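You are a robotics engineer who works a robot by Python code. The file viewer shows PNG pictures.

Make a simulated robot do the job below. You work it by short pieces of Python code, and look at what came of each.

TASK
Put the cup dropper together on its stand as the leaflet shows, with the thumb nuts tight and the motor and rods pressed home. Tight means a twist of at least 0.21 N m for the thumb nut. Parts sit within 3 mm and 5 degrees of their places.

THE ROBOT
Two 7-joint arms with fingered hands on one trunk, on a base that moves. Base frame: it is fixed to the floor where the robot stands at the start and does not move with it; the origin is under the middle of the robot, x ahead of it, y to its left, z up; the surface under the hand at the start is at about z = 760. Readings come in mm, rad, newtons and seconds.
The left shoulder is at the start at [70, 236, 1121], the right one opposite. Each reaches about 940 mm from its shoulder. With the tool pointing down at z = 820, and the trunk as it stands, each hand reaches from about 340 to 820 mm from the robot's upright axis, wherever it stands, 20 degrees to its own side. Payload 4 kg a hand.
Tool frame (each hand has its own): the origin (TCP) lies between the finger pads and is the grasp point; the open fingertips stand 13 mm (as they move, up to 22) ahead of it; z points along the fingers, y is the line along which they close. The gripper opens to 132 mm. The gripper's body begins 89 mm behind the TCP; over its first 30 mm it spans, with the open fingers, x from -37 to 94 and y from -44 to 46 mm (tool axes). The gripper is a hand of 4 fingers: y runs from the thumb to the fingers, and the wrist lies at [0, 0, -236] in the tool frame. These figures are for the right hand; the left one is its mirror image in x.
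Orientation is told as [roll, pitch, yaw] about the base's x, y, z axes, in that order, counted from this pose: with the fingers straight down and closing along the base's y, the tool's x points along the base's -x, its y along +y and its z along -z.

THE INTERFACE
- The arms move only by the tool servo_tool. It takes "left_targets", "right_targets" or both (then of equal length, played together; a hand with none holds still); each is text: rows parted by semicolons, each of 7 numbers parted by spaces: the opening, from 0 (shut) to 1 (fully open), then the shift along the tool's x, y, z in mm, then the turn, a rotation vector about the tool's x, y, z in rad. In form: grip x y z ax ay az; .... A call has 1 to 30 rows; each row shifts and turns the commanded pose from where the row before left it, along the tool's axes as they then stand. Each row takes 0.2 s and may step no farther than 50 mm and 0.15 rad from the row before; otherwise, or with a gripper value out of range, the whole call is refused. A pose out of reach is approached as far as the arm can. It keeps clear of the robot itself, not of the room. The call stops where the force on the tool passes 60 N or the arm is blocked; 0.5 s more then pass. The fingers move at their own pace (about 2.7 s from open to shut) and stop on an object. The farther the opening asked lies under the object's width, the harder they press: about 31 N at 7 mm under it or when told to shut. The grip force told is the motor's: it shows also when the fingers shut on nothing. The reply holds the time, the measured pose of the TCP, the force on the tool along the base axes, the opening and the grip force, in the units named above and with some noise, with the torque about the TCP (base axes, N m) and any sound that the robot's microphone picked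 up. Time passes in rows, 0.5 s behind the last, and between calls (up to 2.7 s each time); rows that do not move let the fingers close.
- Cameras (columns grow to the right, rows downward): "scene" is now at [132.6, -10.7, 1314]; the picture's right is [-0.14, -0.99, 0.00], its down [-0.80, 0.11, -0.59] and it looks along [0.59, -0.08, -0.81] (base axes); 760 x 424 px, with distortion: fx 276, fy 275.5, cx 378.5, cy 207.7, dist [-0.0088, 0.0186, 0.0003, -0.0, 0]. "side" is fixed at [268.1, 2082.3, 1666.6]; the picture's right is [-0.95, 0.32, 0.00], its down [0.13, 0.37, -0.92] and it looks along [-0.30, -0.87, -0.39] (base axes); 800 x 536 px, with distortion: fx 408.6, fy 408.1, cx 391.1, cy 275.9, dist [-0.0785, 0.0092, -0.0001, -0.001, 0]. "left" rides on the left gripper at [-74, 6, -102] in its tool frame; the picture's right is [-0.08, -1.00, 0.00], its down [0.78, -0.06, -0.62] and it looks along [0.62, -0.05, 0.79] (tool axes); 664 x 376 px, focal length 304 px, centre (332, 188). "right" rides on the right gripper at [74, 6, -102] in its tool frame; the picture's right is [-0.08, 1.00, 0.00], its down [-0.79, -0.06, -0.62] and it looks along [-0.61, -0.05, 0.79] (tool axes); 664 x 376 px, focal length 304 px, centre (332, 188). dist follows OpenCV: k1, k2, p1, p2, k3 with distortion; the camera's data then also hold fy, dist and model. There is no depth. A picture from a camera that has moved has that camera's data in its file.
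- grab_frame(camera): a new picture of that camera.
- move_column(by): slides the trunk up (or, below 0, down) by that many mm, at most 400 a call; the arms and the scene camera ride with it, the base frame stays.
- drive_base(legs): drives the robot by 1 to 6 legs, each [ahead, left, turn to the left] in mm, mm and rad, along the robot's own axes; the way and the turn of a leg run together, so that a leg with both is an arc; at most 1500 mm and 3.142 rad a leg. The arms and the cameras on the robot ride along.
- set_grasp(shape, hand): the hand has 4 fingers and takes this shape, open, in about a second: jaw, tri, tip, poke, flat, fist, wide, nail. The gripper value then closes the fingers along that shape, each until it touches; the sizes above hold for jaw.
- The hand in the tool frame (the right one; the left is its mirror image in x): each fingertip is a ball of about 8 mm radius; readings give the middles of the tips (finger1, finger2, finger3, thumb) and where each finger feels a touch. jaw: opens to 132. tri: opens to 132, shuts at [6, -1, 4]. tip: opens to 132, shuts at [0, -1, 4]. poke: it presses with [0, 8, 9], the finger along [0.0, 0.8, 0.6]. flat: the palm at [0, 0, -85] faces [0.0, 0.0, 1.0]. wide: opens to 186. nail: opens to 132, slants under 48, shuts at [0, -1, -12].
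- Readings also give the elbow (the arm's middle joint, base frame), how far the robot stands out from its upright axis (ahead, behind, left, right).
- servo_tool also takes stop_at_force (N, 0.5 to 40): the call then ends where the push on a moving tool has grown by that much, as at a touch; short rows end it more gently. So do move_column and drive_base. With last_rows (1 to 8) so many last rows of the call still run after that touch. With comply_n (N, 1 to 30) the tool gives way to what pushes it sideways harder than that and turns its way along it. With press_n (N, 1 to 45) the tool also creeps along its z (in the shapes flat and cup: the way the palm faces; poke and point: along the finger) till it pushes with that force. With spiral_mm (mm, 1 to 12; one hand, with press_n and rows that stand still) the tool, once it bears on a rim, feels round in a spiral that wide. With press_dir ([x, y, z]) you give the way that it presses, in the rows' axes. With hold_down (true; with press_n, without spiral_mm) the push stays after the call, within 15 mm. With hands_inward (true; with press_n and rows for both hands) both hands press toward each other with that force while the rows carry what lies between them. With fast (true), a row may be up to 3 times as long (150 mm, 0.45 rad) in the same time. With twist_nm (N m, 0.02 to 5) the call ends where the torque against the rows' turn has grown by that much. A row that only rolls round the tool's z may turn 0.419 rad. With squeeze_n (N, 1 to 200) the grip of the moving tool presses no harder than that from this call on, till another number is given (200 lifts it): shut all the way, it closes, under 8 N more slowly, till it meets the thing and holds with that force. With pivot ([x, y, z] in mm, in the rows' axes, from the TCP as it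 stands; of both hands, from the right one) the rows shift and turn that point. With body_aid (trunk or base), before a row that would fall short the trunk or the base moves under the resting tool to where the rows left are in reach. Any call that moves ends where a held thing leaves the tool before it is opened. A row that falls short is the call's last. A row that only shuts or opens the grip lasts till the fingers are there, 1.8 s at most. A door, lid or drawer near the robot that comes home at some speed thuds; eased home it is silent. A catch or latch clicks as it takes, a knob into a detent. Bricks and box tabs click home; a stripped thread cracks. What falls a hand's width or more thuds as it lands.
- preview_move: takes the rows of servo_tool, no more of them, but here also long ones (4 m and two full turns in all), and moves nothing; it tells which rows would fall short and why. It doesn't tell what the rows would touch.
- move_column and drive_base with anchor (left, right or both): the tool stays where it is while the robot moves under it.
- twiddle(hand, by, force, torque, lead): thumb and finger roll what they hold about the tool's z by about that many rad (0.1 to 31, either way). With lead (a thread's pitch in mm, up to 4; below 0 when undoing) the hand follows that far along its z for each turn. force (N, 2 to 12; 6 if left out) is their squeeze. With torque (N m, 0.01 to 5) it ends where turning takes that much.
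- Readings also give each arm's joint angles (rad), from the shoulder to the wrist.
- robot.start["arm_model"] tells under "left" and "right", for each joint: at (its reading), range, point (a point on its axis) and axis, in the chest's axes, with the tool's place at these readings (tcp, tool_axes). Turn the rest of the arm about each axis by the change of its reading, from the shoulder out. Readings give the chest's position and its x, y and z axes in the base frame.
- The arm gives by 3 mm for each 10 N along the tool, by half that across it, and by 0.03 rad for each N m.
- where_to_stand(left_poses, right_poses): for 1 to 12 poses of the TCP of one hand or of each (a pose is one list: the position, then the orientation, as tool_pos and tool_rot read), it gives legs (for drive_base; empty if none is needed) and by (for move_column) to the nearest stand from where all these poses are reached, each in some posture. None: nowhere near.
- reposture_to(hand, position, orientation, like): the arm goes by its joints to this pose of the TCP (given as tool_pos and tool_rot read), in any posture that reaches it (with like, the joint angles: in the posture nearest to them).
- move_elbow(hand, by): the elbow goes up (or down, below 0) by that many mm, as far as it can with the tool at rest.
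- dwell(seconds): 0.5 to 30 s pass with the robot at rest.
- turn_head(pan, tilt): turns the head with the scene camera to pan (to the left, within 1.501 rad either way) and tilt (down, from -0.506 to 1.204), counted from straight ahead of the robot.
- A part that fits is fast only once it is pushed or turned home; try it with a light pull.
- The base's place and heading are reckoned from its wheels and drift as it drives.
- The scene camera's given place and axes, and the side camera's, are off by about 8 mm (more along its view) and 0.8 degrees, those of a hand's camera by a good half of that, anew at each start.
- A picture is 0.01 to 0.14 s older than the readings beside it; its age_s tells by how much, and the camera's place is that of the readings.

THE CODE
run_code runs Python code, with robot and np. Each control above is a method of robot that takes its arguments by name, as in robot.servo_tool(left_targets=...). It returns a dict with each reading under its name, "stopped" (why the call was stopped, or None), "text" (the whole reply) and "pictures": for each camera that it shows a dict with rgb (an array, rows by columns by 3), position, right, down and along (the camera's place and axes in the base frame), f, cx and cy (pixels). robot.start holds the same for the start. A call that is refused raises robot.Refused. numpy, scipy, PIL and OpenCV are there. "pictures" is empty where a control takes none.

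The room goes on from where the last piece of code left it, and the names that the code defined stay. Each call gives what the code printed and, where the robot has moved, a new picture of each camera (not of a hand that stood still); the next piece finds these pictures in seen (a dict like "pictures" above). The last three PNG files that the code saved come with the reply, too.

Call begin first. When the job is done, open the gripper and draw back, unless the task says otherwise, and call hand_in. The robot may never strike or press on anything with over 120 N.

Request:
begin()

```text
The code runs in /workdir/runs/start0.
t: 0.0
left_tool_pos: [421.1, 241.2, 1123.1]
left_tool_rot: [-0.001, -0.001, 0.003]
left_wrist_force: [0.7, 0.1, 0.3]
left_moment: [0.0, 0.0, 0.0]
left_gripper_width: 131.8
left_finger_force: 0.0
left_shape: jaw
left_fingertips: [[-22.9, 74.2, 5.6], [-0.3, 74.0, 5.2], [23.0, 73.9, 6.1], [0.0, -75.7, 4.2]]
left_joint angles: [-0.25, 2.557, 0.792, 1.946, -1.384, 0.972, -2.124]
left_elbow: [164.5, 409.1, 1408.2]
right_tool_pos: [464.2, -139.1, 1107.7]
right_tool_rot: [-0.001, -0.002, 0.001]
right_wrist_force: [0.4, -1.3, 0.7]
right_moment: [-0.02, 0.04, 0.02]
right_gripper_width: 131.7
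right_finger_force: 0.1
right_shape: jaw
right_fingertips: [[23.0, 73.9, 5.1], [0.4, 73.7, 4.2], [-23.7, 74.1, 4.8], [0.3, -75.2, 3.9]]
right_joint angles: [2.578, 0.431, -2.025, 1.768, -1.461, 0.876, 1.171]
right_elbow: [256.2, -356.1, 1389.5]
trunk travel left (down, up): [-600.0, 340.0]
robot x, y, heading: [-5.6, 0.3, 0.001]
stands out: [522.0, 288.0, 490.0, 430.0]
chest position: [2.2, -0.0, 1120.3]
chest axes: [[1.0, 0.0, -0.0028], [0.0, 1.0, -0.0004], [0.0028, 0.0004, 1.0]]
head pan, tilt: [-0.141, 0.935]
at 0 s; pictures: scene, right, left, side
```

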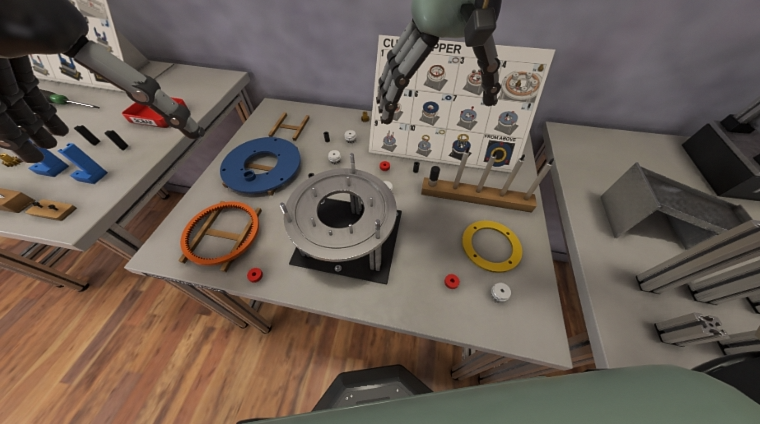

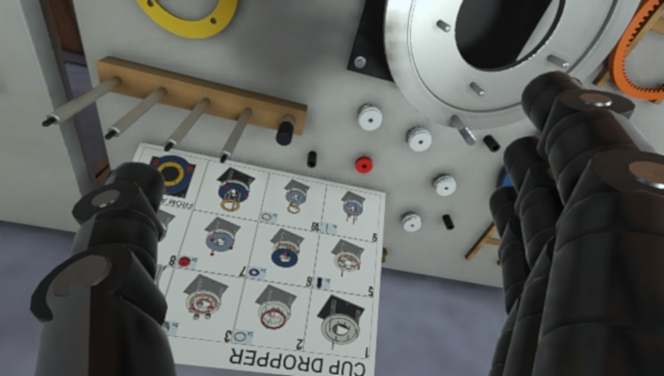

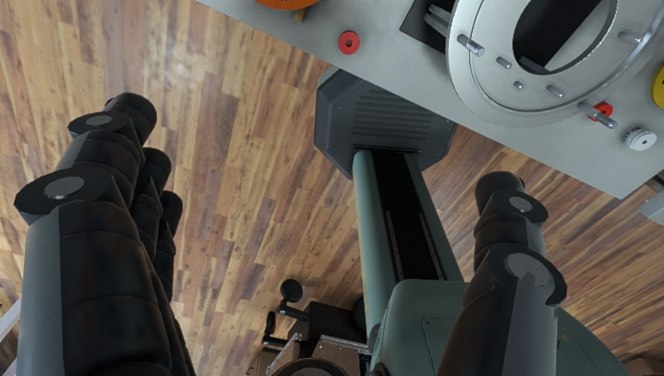

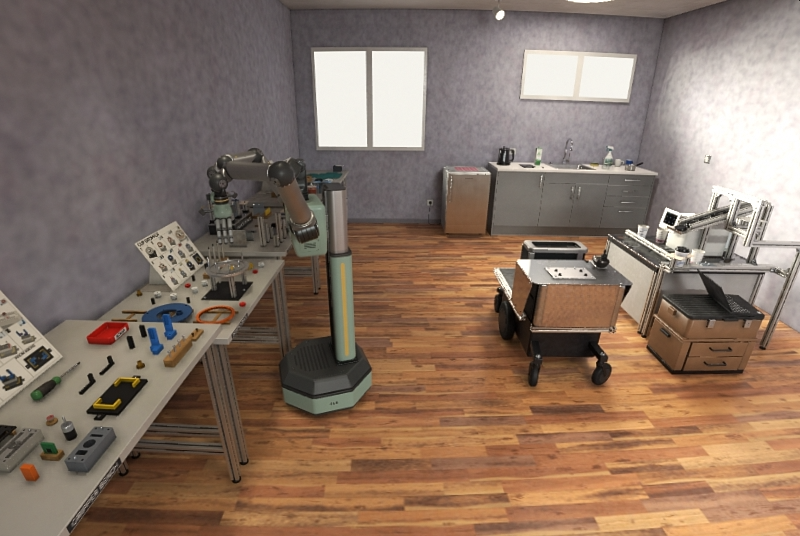

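```python
import numpy as np, cv2, os
from PIL import Image
print(robot.start.keys())
for k,v in robot.start['pictures'].items():
    print(k, {kk:(vv if kk!='rgb' else vv.shape) for kk,vv in v.items()})
print(robot.start['arm_model'])
def save(img,name,scale=2,crop=None,rot=False):
    if isinstance(img,dict): img=img['rgb']
    img=np.array(img)
    if crop is not None:
        x0,y0,x1,y1=crop; img=img[y0:y1,x0:x1]
    if rot: img=img[::-1,::-1]
    im=Image.fromarray(np.ascontiguousarray(img).astype(np.uint8))
    im=im.resize((int(im.width*scale),int(im.height*scale)),Image.LANCZOS)
    im.save(name)
P=robot.start['pictures']
save(P['scene'],'a.png',3,(150,20,590,340))
save(P['right'],'b.png',4,(120,130,400,376),rot=True)
print(os.getcwd())
```

```text
dict_keys(['stopped', 'text', 't', 'left_tool_pos', 'left_tool_rot', 'left_wrist_force', 'left_moment', 'left_gripper_width', 'left_finger_force', 'left_shape', 'left_fingertips', 'left_joint angles', 'left_elbow', 'right_tool_pos', 'right_tool_rot', 'right_wrist_force', 'right_moment', 'right_gripper_width', 'right_finger_force', 'right_shape', 'right_fingertips', 'right_joint angles', 'right_elbow', 'trunk travel left (down, up)', 'robot x, y, heading', 'stands out', 'chest position', 'chest axes', 'head pan, tilt', 'pictures', 'arm_model'])
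scene {'position': array([ 132.6,  -10.7, 1314. ]), 'right': array([-1.405e-01, -9.901e-01,  8.000e-04]), 'down': array([-0.7985,  0.1129, -0.5913]), 'along': array([ 0.5853, -0.0837, -0.8065]), 'f': 276.0, 'cx': 378.5, 'cy': 207.7, 'fy': 275.5, 'dist': array([-0.0088,  0.0186,  0.0003, -0.    ,  0.    ]), 'model': 'radial', 'age_s': 0.027, 'rgb': (424, 760, 3)}
right {'position': array([ 390. , -132.5, 1208.3]), 'right': array([ 0.076 ,  0.9971, -0.    ]), 'down': array([ 0.786 , -0.06  ,  0.6153]), 'along': array([ 0.6136, -0.0467, -0.7882]), 'f': 304.3, 'cx': 332.0, 'cy': 188.0, 'age_s': 0.021, 'rgb': (376, 664, 3)}
left {'position': array([ 496.5,  245.8, 1223.2]), 'right': array([ 7.71e-02, -9.97e-01,  4.00e-04]), 'down': array([-0.7853, -0.0605,  0.6162]), 'along': array([-0.6144, -0.0479, -0.7876]), 'f': 304.3, 'cx': 332.0, 'cy': 188.0, 'age_s': 0.025, 'rgb': (376, 664, 3)}
side {'position': array([ 268.1, 2082.3, 1666.6]), 'right': array([-0.9458,  0.3249,  0.    ]), 'down': array([ 0.1278,  0.372 , -0.9194]), 'along': array([-0.2987, -0.8695, -0.3933]), 'f': 408.6, 'cx': 391.1, 'cy': 275.9, 'fy': 408.1, 'dist': array([-0.0785,  0.0092, -0.0001, -0.001 ,  0.    ]), 'model': 'radial', 'age_s': 0.043, 'rgb': (536, 800, 3)}
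{'left': {'at': [-0.25028, 2.55656, 0.79238, 1.94569, -1.3844, 0.97285, -2.12459], 'range': [[-1.15192, 2.96706], [-0.40143, 2.56563], [-2.56563, 2.56563], [0.03491, 2.51327], [-1.46608, 1.46608], [-2.00713, 2.00713], [-3.00197, 3.00197]], 'point': [[66.9, 161.8, 0.5], [66.9, 235.1, 0.5], [88.2, 292.6, 84.8], [162.2, 408.2, 288.0], [358.8, 206.1, 285.5], [414.1, 240.3, 241.6], [414.4, 240.3, 186.6]], 'axis': [[0.0, -1.0, -0.0004], [0.9695, 0.0001, -0.2449], [-0.2042, -0.5519, -0.8085], [0.5954, 0.5856, -0.5501], [-0.4746, -0.2962, -0.8289], [-0.5268, 0.85, -0.0021], [-0.0048, -0.0005, 1.0]], 'slides': [False, False, False, False, False, False, False], 'tcp': [415.2, 240.4, 5.3], 'tool_axes': [[-1.0, -0.001, -0.0048], [-0.001, 1.0, 0.0005], [0.0048, 0.0005, -1.0]]}, 'right': {'at': [2.57733, 0.43162, -2.02458, 1.76889, -1.46067, 0.87528, 1.17129], 'range': [[-1.15192, 2.96706], [-0.40143, 2.56563], [-2.56563, 2.56563], [0.03491, 2.51327], [-1.46608, 1.46608], [-2.00713, 2.00713], [-3.00197, 3.00197]], 'point': [[66.9, -162.7, 0.4], [66.9, -235.9, 0.4], [117.3, -279.5, 80.5], [252.8, -355.7, 270.1], [401.5, -116.2, 275.3], [457.2, -139.7, 225.2], [457.5, -139.6, 170.2]], 'axis': [[0.0, -1.0, -0.0004], [0.8465, 0.0002, -0.5325], [0.4836, -0.4186, 0.7687], [-0.6631, 0.398, 0.6339], [0.5866, -0.2498, 0.7704], [0.3892, 0.9211, 0.0023], [0.0047, 0.0006, -1.0]], 'slides': [False, False, False, False, False, False, False], 'tcp': [458.4, -139.5, -11.1], 'tool_axes': [[-1.0, 0.0002, -0.0047], [0.0002, 1.0, 0.0006], [0.0047, 0.0006, -1.0]]}}
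/workdir/runs/start0
at 0 s; pictures: a.png, b.png
```

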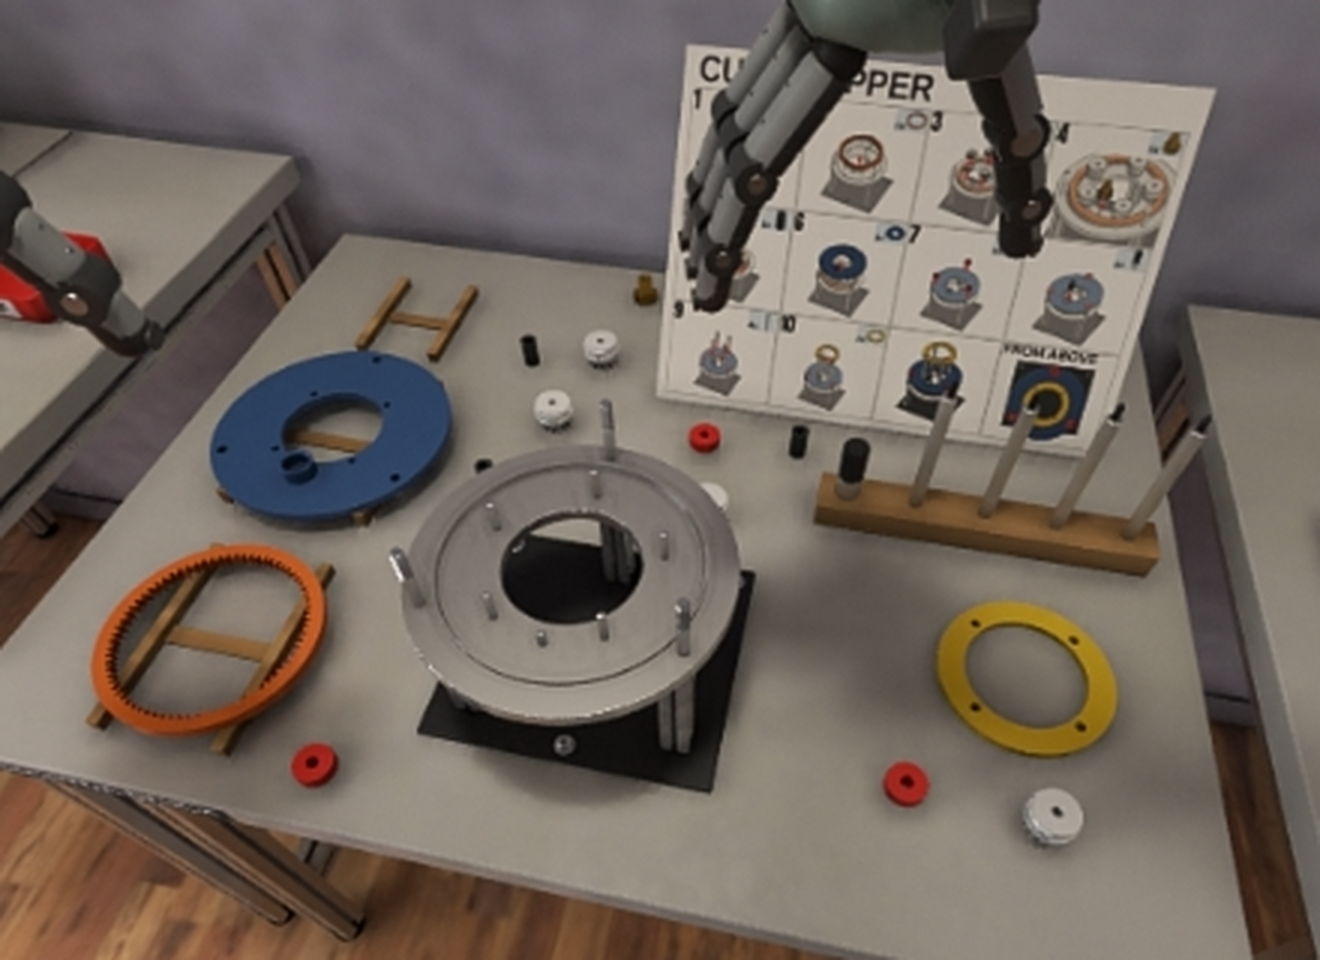

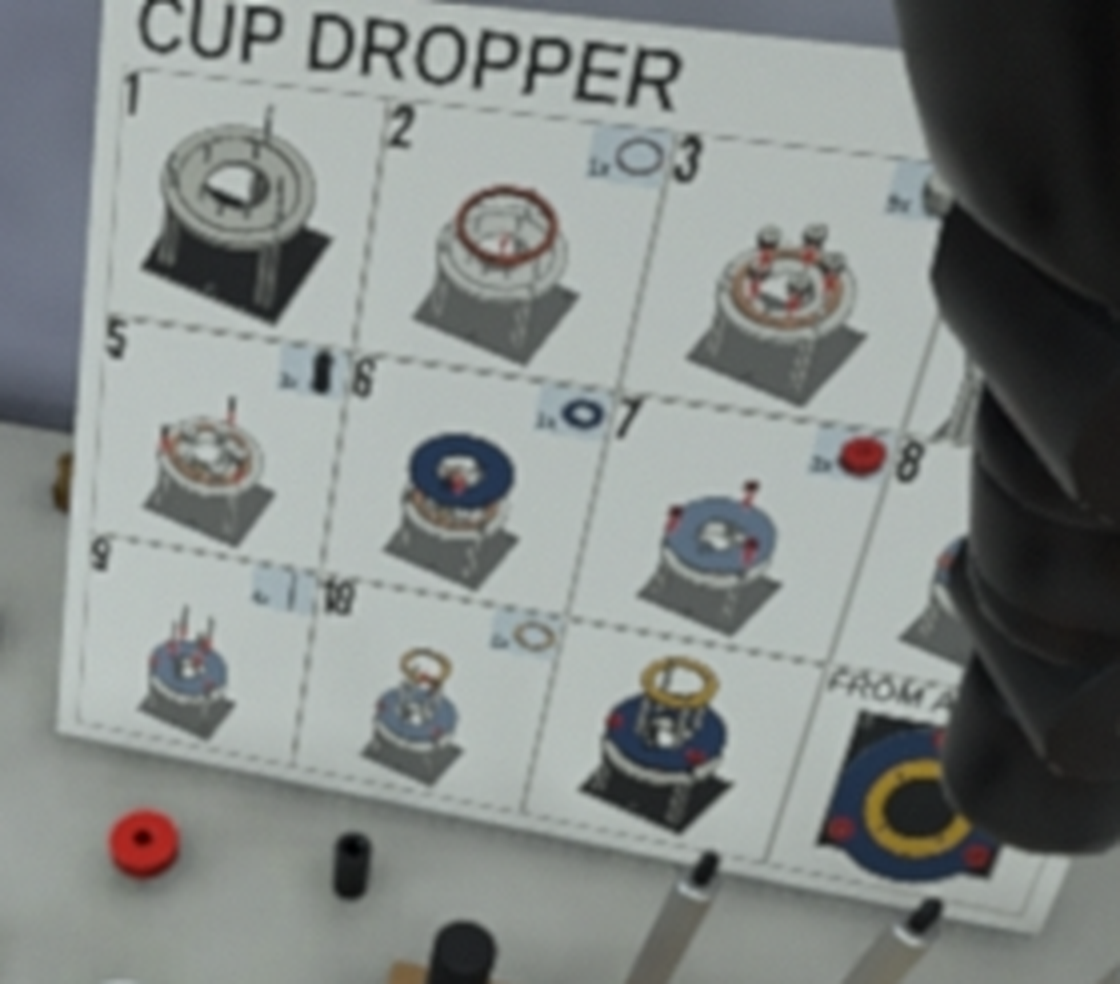

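```python
from scipy.spatial.transform import Rotation as Rot
R0=np.diag([-1.,1,-1])
def rpy2R(rpy): return Rot.from_euler('xyz',rpy).as_matrix()@R0
def R2rpy(R): return Rot.from_matrix(R@R0.T).as_euler('xyz')
def Ryaw(deg,pitch=0,roll=0): return rpy2R(np.radians([roll,pitch,deg]))
def ray(c,u,v):
    if 'dist' in c and c['dist'] is not None:
        K=np.array([[c['f'],0,c['cx']],[0,c.get('fy',c['f']),c['cy']],[0,0,1.]])
        x,y=cv2.undistortPoints(np.array([[[u,v]]],float),K,np.array(c['dist'],float))[0,0]
    else:
        x,y=(u-c['cx'])/c['f'],(v-c['cy'])/c['f']
    d=x*np.array(c['right'])+y*np.array(c['down'])+np.array(c['along'])
    return np.array(c['position'],float),d/np.linalg.norm(d)
def onz(c,u,v,z):
    o,d=ray(c,u,v); return o+d*(z-o[2])/d[2]
def proj(c,p):
    p=np.atleast_2d(np.array(p,float))-c['position']
    X=np.stack([p@c['right'],p@c['down'],p@c['along']],1)
    x=X[:,0]/X[:,2]; y=X[:,1]/X[:,2]
    if 'dist' in c and c['dist'] is not None:
        k1,k2,p1,p2,k3=c['dist']; r2=x*x+y*y; s=1+k1*r2+k2*r2*r2+k3*r2**3
        x,y=x*s+2*p1*x*y+p2*(r2+2*x*x), y*s+p1*(r2+2*y*y)+2*p2*x*y
    return np.squeeze(np.stack([c['f']*x+c['cx'],c.get('fy',c['f'])*y+c['cy']],1))
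def tri(obs):
    A=np.zeros((3,3));b=np.zeros(3)
    rs=[ray(*o) for o in obs]
    for o,d in rs:
        M=np.eye(3)-np.outer(d,d);A+=M;b+=M@o
    p=np.linalg.solve(A,b)
    return p,[float(np.linalg.norm(np.cross(p-o,d))) for o,d in rs]
np.set_printoptions(precision=2,suppress=True,linewidth=160)
sc=P['scene'];rc=P['right'];lc=P['left']
def s2(u,v): return (150+u/3,20+v/3)
for n,(u,v),z in [('orange',(210,640),780),('blue',(332,432),785),('yellow',(1027,677),765),('nut1',(314,762),772),('nut2',(906,781),772),('nut3',(704,435),772),('gear1',(1055,812),778),('gear2',(552,405),778),('gear3',(600,343),778),('pinion',(645,295),765),('sp1',(531,362),760),('sp2',(798,453),760),('motor',(847,492),780),('rod1',(917,502),780),('rod4',(1133,535),780),('leafL',(657,397),760),('leafR',(1085,457),760),('tableFL',(0,757),760),('tableBL',(343,235),760),('standFL',(417,733),762),('standFR',(712,791),762),('standBR',(755,572),762)]:
    print(n,onz(sc,*s2(u,v),z))
print('nut3',tri([(sc,*s2(704,435)),(rc,364,165)]))
print('gear2',tri([(sc,*s2(552,405)),(rc,445,186)]))
print('post far top',tri([(sc,*s2(605,402)),(rc,471,140)]))
print('post far base',tri([(sc,*s2(609,458)),(rc,454,120)]))
print('post L top',tri([(sc,*s2(395,552)),(lc,461,38)]))
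print('nut1',tri([(sc,*s2(314,762)),(lc,349,41)]))
print('rod1 top',tri([(sc,*s2(950,392)),(rc,223,160)]))
print('leaf TL',tri([(sc,*s2(688,46)),(rc,374,376)]))
```

```text
orange [499.22 296.48 780.  ]
blue [705.6 227.9 785. ]
yellow [ 390.62 -305.62  765.  ]
nut1 [393.04 210.9  772.  ]
nut2 [ 322.54 -189.69  772.  ]
nut3 [ 667.9  -104.22  772.  ]
gear1 [ 286.14 -278.55  778.  ]
gear2 [720.68  31.36 778.  ]
gear3 [803.77 -20.18 778.  ]
pinion [893.26 -74.92 765.  ]
sp1 [806.46  50.92 760.  ]
sp2 [ 644.75 -188.36  760.  ]
motor [ 575.53 -213.3   780.  ]
rod1 [ 556.34 -269.15  780.  ]
rod4 [ 497.17 -434.15  780.  ]
leafL [737.41 -68.95 760.  ]
leafR [ 603.16 -448.13  760.  ]
tableFL [434.28 434.34 760.  ]
tableBL [1063.62  261.98  760.  ]
standFL [410.07 144.39 762.  ]
standFR [337.87 -58.67 762.  ]
standBR [ 516.25 -123.16  762.  ]
nut3 (array([ 689.17, -103.05,  756.49]), [6.050127036657246, 6.050127036657172])
gear2 (array([721.84,  34.8 , 785.47]), [7.284226215560045, 7.2842262155598965])
post far top (array([540.85, -12.83, 945.74]), [5.104547241842921, 5.104547241842865])
post far base (array([547.14, -10.71, 887.68]), [6.1121957843964285, 6.112195784396393])
post L top (array([445.29, 120.82, 922.99]), [4.280514265329537, 4.280514265329633])
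nut1 (array([398.14, 214.6 , 761.94]), [0.49805996480126874, 0.49805996480127346])
rod1 top (array([ 603.89, -295.86,  857.38]), [2.0447308496125665, 2.0447308496125136])
leaf TL (array([ 817.38, -110.7 , 1044.98]), [5.858143651030301, 5.858143651030392])
at 0 s; pictures: none, as the robot has not moved
```

```python
S={'r':robot.start}
GR={'left':1.0,'right':1.0}
def upd(r,show=False):
    if r is not None and 'right_tool_pos' in r: S['r']=r
    if r.get('stopped'): print('STOPPED:',r['stopped'])
    for line in r['text'].split('\n'):
        key=line.split(':')[0].strip()
        if show or key not in robot.start: 
            if line.strip() and not line.startswith('stopped'): print('  >',line)
    return r
def pose(h):
    r=S['r']; return np.array(r[h+'_tool_pos'],float),rpy2R(r[h+'_tool_rot'])
def st(h):
    r=S['r']
    print(h,'t',r['t'],'pos',r[h+'_tool_pos'],'rot',np.degrees(r[h+'_tool_rot']).round(1),'F',r[h+'_wrist_force'],'M',r[h+'_moment'],'w',r[h+'_gripper_width'],'gf',r[h+'_finger_force'])
def mkrows(p0,Ra,p1,Rb,grip,step=40,astep=0.12,n=None):
    p0=np.array(p0,float);p1=np.array(p1,float)
    rv=Rot.from_matrix(Ra.T@Rb).as_rotvec()
    if n is None: n=max(1,int(np.ceil(max(np.linalg.norm(p1-p0)/step,np.linalg.norm(rv)/astep))))
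    rows=[];R=Ra
    for i in range(n):
        d=R.T@((p1-p0)/n)
        rows.append([grip,*d,*(rv/n)])
        R=R@Rot.from_rotvec(rv/n).as_matrix()
    return rows
def fmt(rows): return '; '.join(' '.join('%.4f'%x for x in r) for r in rows)
def servo(h,rows,**kw):
    r=None
    for i in range(0,len(rows),30):
        r=upd(robot.servo_tool(**{h+'_targets':fmt(rows[i:i+30])},**kw))
        if r.get('stopped'): break
    GR[h]=rows[-1][0]
    return r
def mv(h,p=None,R=None,grip=None,step=40,astep=0.12,hold=0,**kw):
    p0,Ra=pose(h)
    if p is None:p=p0
    if R is None:R=Ra
    if grip is None: grip=GR[h]
    rows=mkrows(p0,Ra,p,R,grip,step,astep)+[[grip,0,0,0,0,0,0]]*hold
    return servo(h,rows,**kw)
def prev(h,p,R):
    p0,Ra=pose(h)
    rows=mkrows(p0,Ra,p,R,GR[h],200,0.5)
    r=robot.preview_move(**{h+'_targets':fmt(rows)})
    return r
def grab(cam):
    r=robot.grab_frame(camera=cam)
    return r['pictures'][cam]
TY=-19.5
Rl=Ryaw(TY,pitch=-25)
print(Rl)
r=prev('right',[640,-235,1010],Rl); print(r['text'])
```

```text
[[-0.85  0.33  0.4 ]
 [ 0.3   0.94 -0.14]
 [-0.42  0.   -0.91]]
every row is in reach
right fingertips at the last pose, as now bent (base frame): [[646.0, -159.0, 995.0], [666.0, -166.0, 1005.0], [685.0, -173.0, 1014.0], [615.0, -306.0, 1005.0]]
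at 0 s; pictures: scene, side
```

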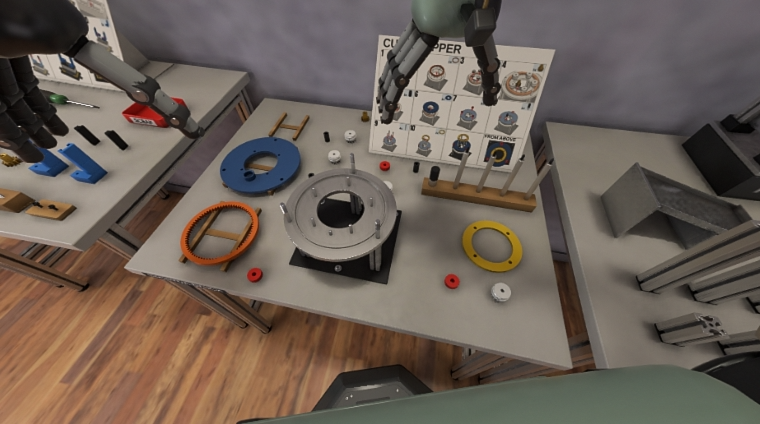

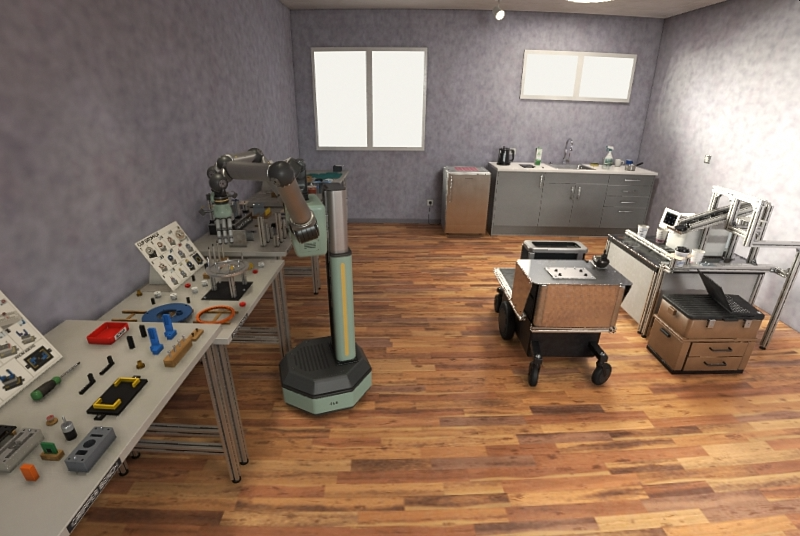

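```python
r=mv('right',[640,-235,1010],Rl); st('right'); print(r['text'])
c=grab('right'); save(c,'a.png',2.5,rot=True)
```

```text
> right joints allow a turn about the tool's z of: [1.571, -4.538]
right t 2.1 pos [639.3, -232.4, 1009.5] rot [  0.3 -24.9 -19.8] F [-0.6, 0.8, -0.5] M [0.0, -0.02, -0.02] w 131.7 gf 0.0
t: 2.1
left_tool_pos: [421.2, 240.8, 1122.8]
left_tool_rot: [-0.001, 0.001, 0.003]
left_wrist_force: [0.2, -0.1, -0.2]
left_moment: [-0.01, -0.04, 0.01]
left_gripper_width: 131.8
left_finger_force: 0.1
left_shape: jaw
left_fingertips: [[-22.9, 74.2, 5.6], [-0.3, 74.0, 5.2], [23.0, 73.9, 6.1], [0.0, -75.7, 4.2]]
left_joint angles: [-0.25, 2.555, 0.792, 1.948, -1.384, 0.972, -2.122]
left_elbow: [164.5, 409.1, 1408.2]
right_tool_pos: [639.3, -232.4, 1009.5]
right_tool_rot: [0.005, -0.434, -0.345]
right_wrist_force: [-0.6, 0.8, -0.5]
right_moment: [0.0, -0.02, -0.02]
right_gripper_width: 131.7
right_finger_force: 0.0
right_shape: jaw
right_fingertips: [[23.0, 73.9, 5.1], [0.4, 73.7, 4.2], [-23.7, 74.1, 4.8], [0.3, -75.2, 3.9]]
right_joint angles: [2.402, 0.49, -2.274, 1.719, -1.159, 0.234, 1.459]
right_elbow: [298.4, -375.2, 1340.4]
right joints allow a turn about the tool's z of: [1.571, -4.538]
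trunk travel left (down, up): [-600.0, 340.0]
robot x, y, heading: [-5.6, 0.3, 0.001]
stands out: [698.0, 288.0, 490.0, 460.0]
chest position: [4.3, -0.9, 1121.7]
chest axes: [[1.0, 0.0, -0.0033], [0.0, 1.0, -0.0001], [0.0033, 0.0001, 1.0]]
head pan, tilt: [-0.141, 0.935]
at 2 s; pictures: scene, right, side, a.png
```

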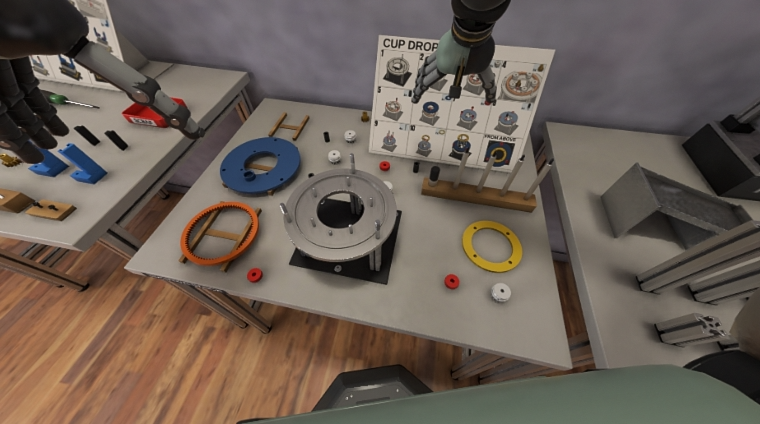

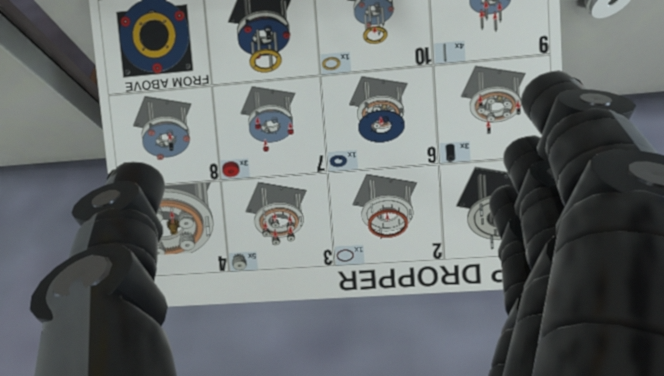

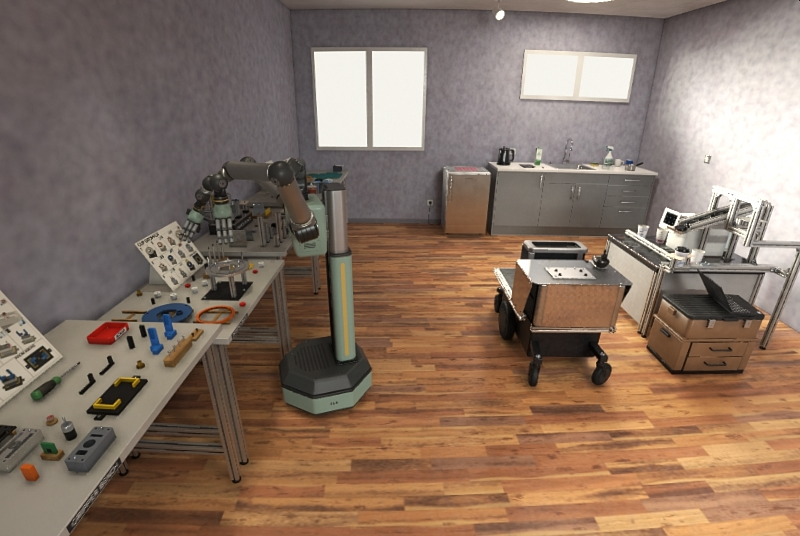

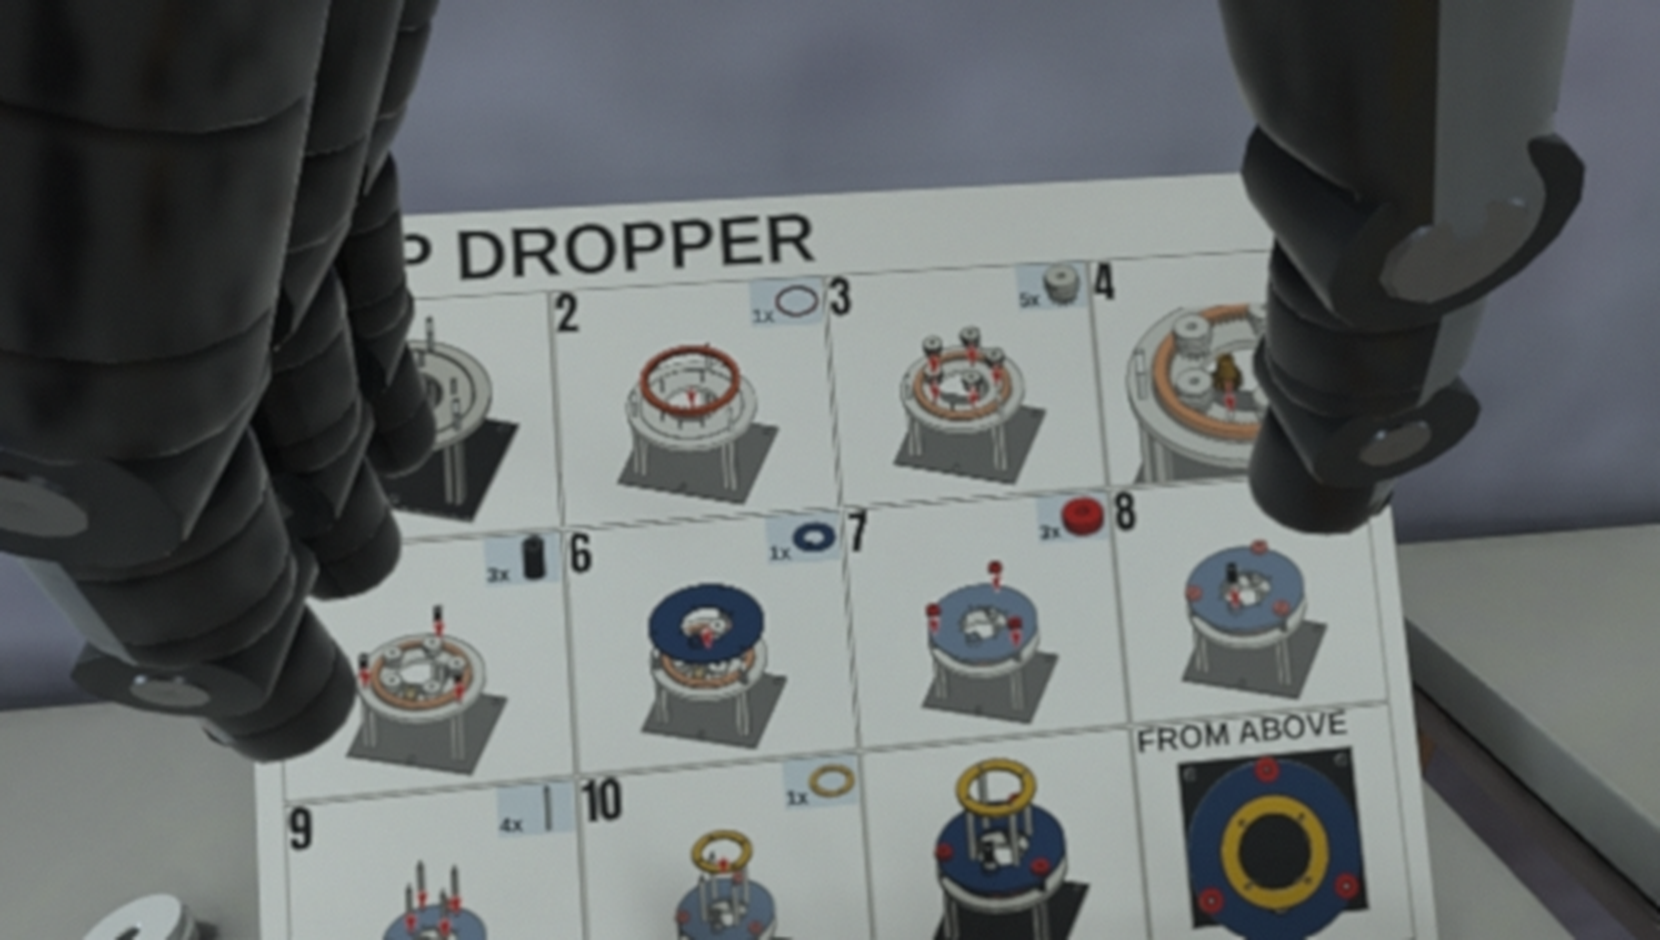

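```python
pts=[tri([(rc,245.75,279.75),(c,326.8,173.6)]),tri([(rc,312.5,288),(c,438.8,165.6)]),tri([(rc,258,221.5),(c,320,75.2)]),tri([(rc,400-667/4,376-132/4),(c,664-826/2.5,376-275/2.5)])]
for p in pts: print(p)
A=np.array([p[0] for p in pts]); n=np.linalg.svd(A-A.mean(0))[2][2]; print(n, A.mean(0))
print(c['position'],c['along'])
```

```text
(array([ 823.26, -315.67,  892.56]), [1.5156378751797086, 1.5156378751793773])
(array([ 806.67, -194.35,  925.42]), [1.3530607316126266, 1.353060731612667])
(array([ 661.77, -249.71,  921.12]), [0.6720777462502782, 0.6720777462503085])
(array([ 815.92, -307.52, 1003.29]), [2.2781521138527228, 2.27815211385278])
[-0.04  0.38  0.92] [ 776.91 -266.81  935.6 ]
[ 536.6 -191.7 1071.3] [ 0.82 -0.34 -0.46]
at 2 s; pictures: none, as the robot has not moved
```

```python
eA=np.array([np.cos(np.radians(TY)),np.sin(np.radians(TY)),0]); eL=np.array([-eA[1],eA[0],0]); eZ=np.array([0,0,1.])
c0=c
r=mv('right',np.array([640,-235,1010])-110*eL,Rl); st('right')
c1=grab('right'); save(c1,'a.png',2.5,rot=True)
```

```text
> right joints allow a turn about the tool's z of: [1.745, -4.189]
right t 3.9 pos [602.7, -340.8, 1011.1] rot [ -0.1 -25.  -19.5] F [-0.4, -0.4, 0.1] M [0.0, -0.01, 0.03] w 131.7 gf 0.1
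at 4 s; pictures: scene, right, side, a.png
```

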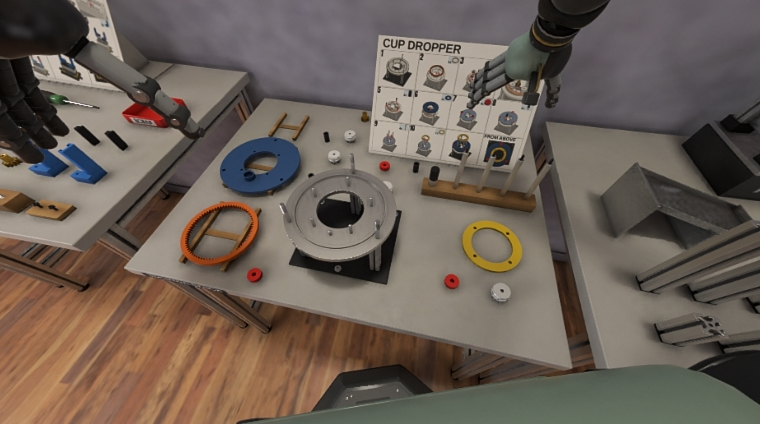

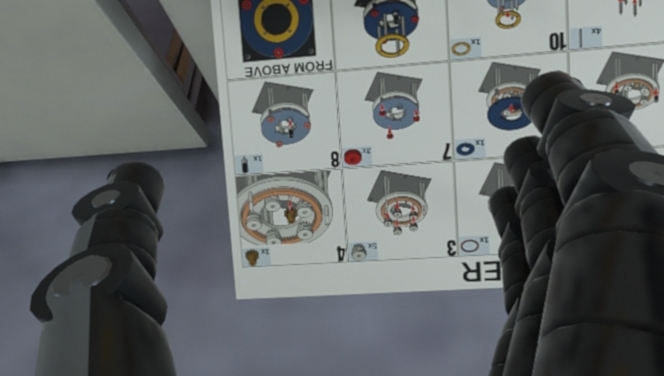

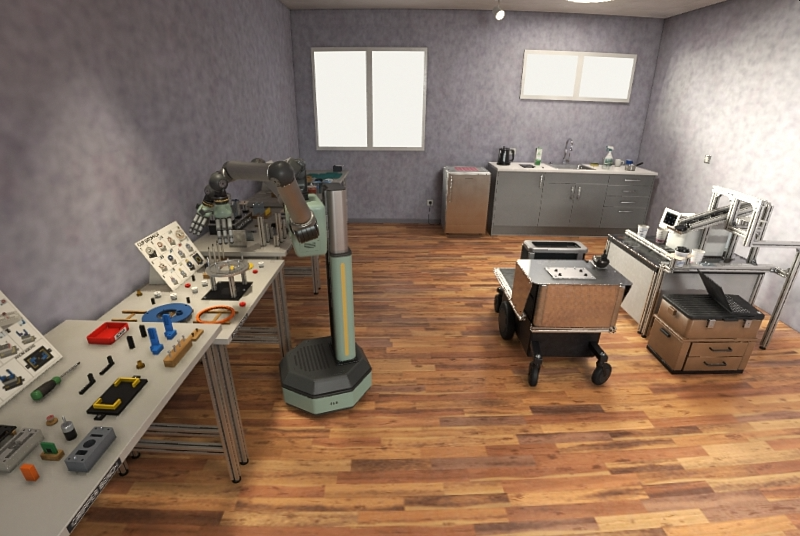

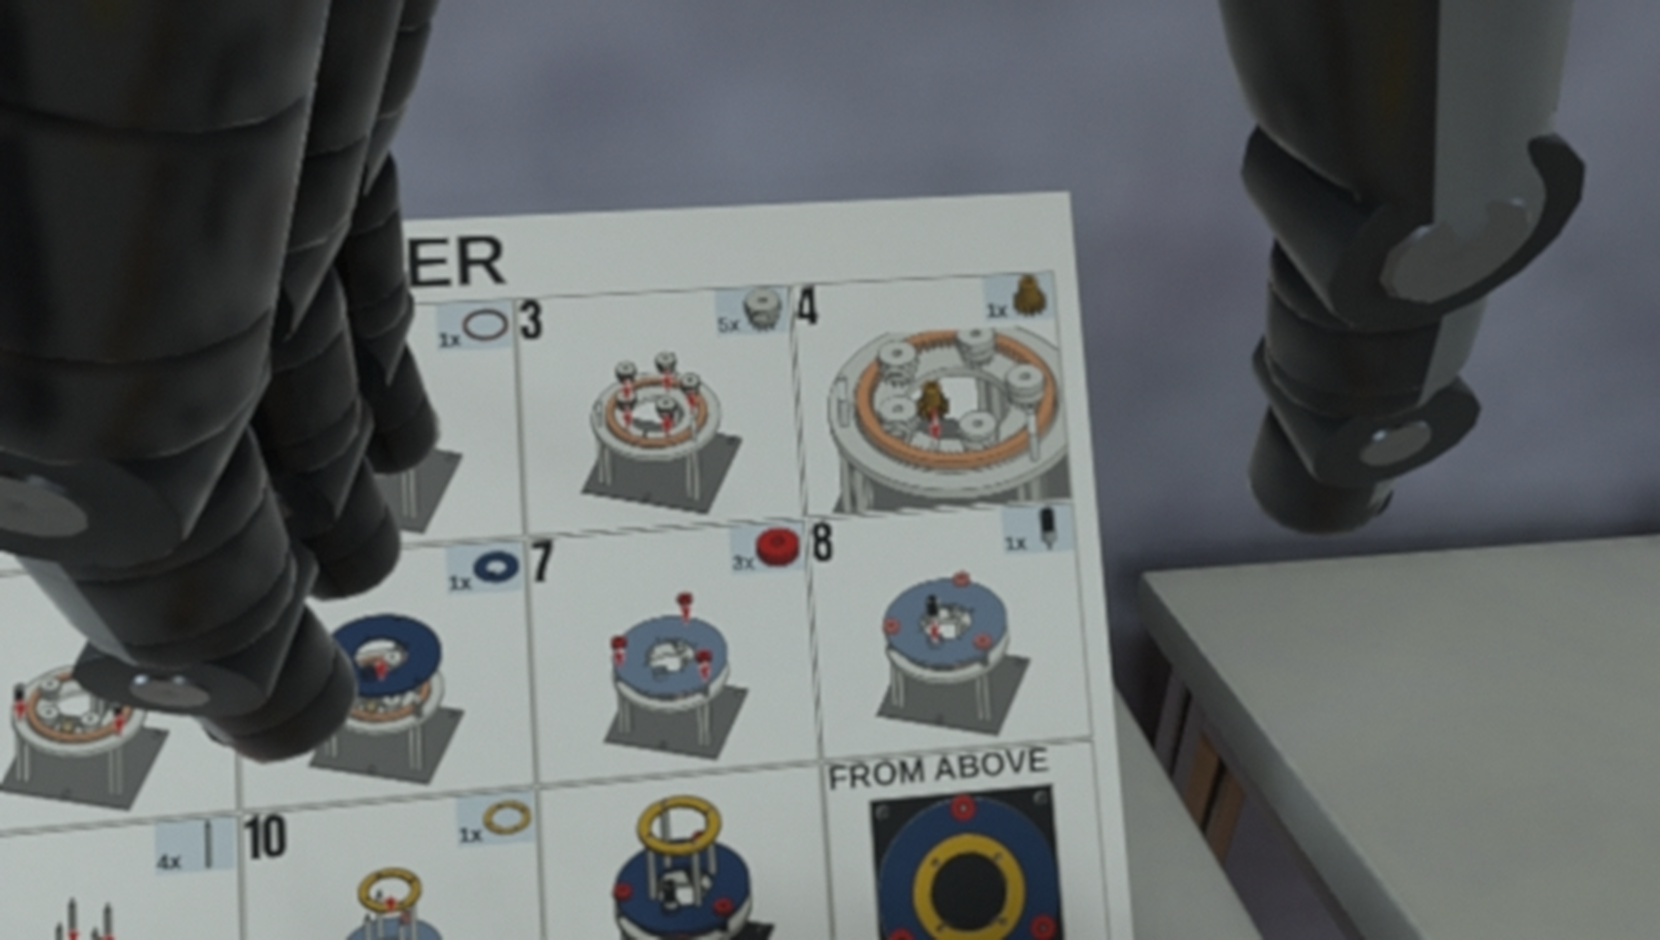

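```python
def q(x,y,s=2.5): return (664-x/s,376-y/s)
pairs=[((843,506),(525,534)),((860,752),(539,788)),((826,275),(515,297)),((1112,488),(807,519)),((1132,724),(821,762)),((578,775),(242,812))]
A=[]
for a,b in pairs:
    p=tri([(c0,*q(*a)),(c1,*q(*b))]);print(p, p[0]@eA,p[0]@eL);A.append(p[0])
A=np.array(A); n=np.linalg.svd(A-A.mean(0))[2][2]; print(n, A.mean(0), (A.mean(0)-pose('right')[0])@n)
LN=n*np.sign(n[2]);LP=A.mean(0)
```

```text
(array([ 757.32, -288.44,  932.43]), [0.6078486135620383, 0.6078486135618945]) 810.1617226603478 -19.097184107986195
(array([ 717.68, -274.68,  852.88]), [0.8481044512044965, 0.8481044512044015]) 768.2075587893606 -19.35248953497853
(array([ 798.19, -302.5 , 1006.66]), [0.5678308926288929, 0.5678308926285213]) 853.385452951302 -18.708409577985066
(array([ 724.01, -383.43,  931.71]), [0.9461143224022197, 0.9461143224018761]) 810.468133926543 -119.75468222622291
(array([ 683.  , -368.77,  856.63]), [1.0020759615537285, 1.0020759615536994]) 766.9270562761893 -119.63033409699109
(array([ 750.86, -179.16,  853.5 ]), [1.1374970354087248, 1.1374970354086718]) 767.5930987415144 81.75922820990964
[ 0.82 -0.3  -0.49] [ 738.51 -299.5   905.63] 150.5398140797035
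at 4 s; pictures: none, as the robot has not moved
```

```python
def T(a,l,z): return a*eA+l*eL+z*eZ
def toT(p): return np.array([p@eA,p@eL,p[2]])
nrm=-0.873*eA+0.487*eZ
def leafpt(l,z): return T(810.3+(z-932)*0.558,l,z)
mv('right',leafpt(-130,950)+50*nrm,Rl); st('right')
c=grab('right'); save(c,'a.png',4,(150,0,520,300),rot=True)
mv('right',leafpt(60,950)+50*nrm,Rl); st('right')
c=grab('right'); save(c,'b.png',4,(150,0,520,300),rot=True)
```

```text
> right joints allow a turn about the tool's z of: [2.094, -4.014]
right t 5.6 pos [691.8, -382.8, 971.6] rot [ -0.2 -25.  -19.5] F [-0.2, 0.4, -0.6] M [-0.01, 0.0, -0.03] w 131.7 gf 0.0
  > right joints allow a turn about the tool's z of: [1.92, -4.363]
right t 7.9 pos [750.7, -199.5, 975.4] rot [  0.1 -25.  -19.3] F [-0.3, -0.6, -0.2] M [-0.04, -0.01, -0.03] w 131.7 gf 0.0
at 8 s; pictures: scene, right, side, a.png, b.png
```

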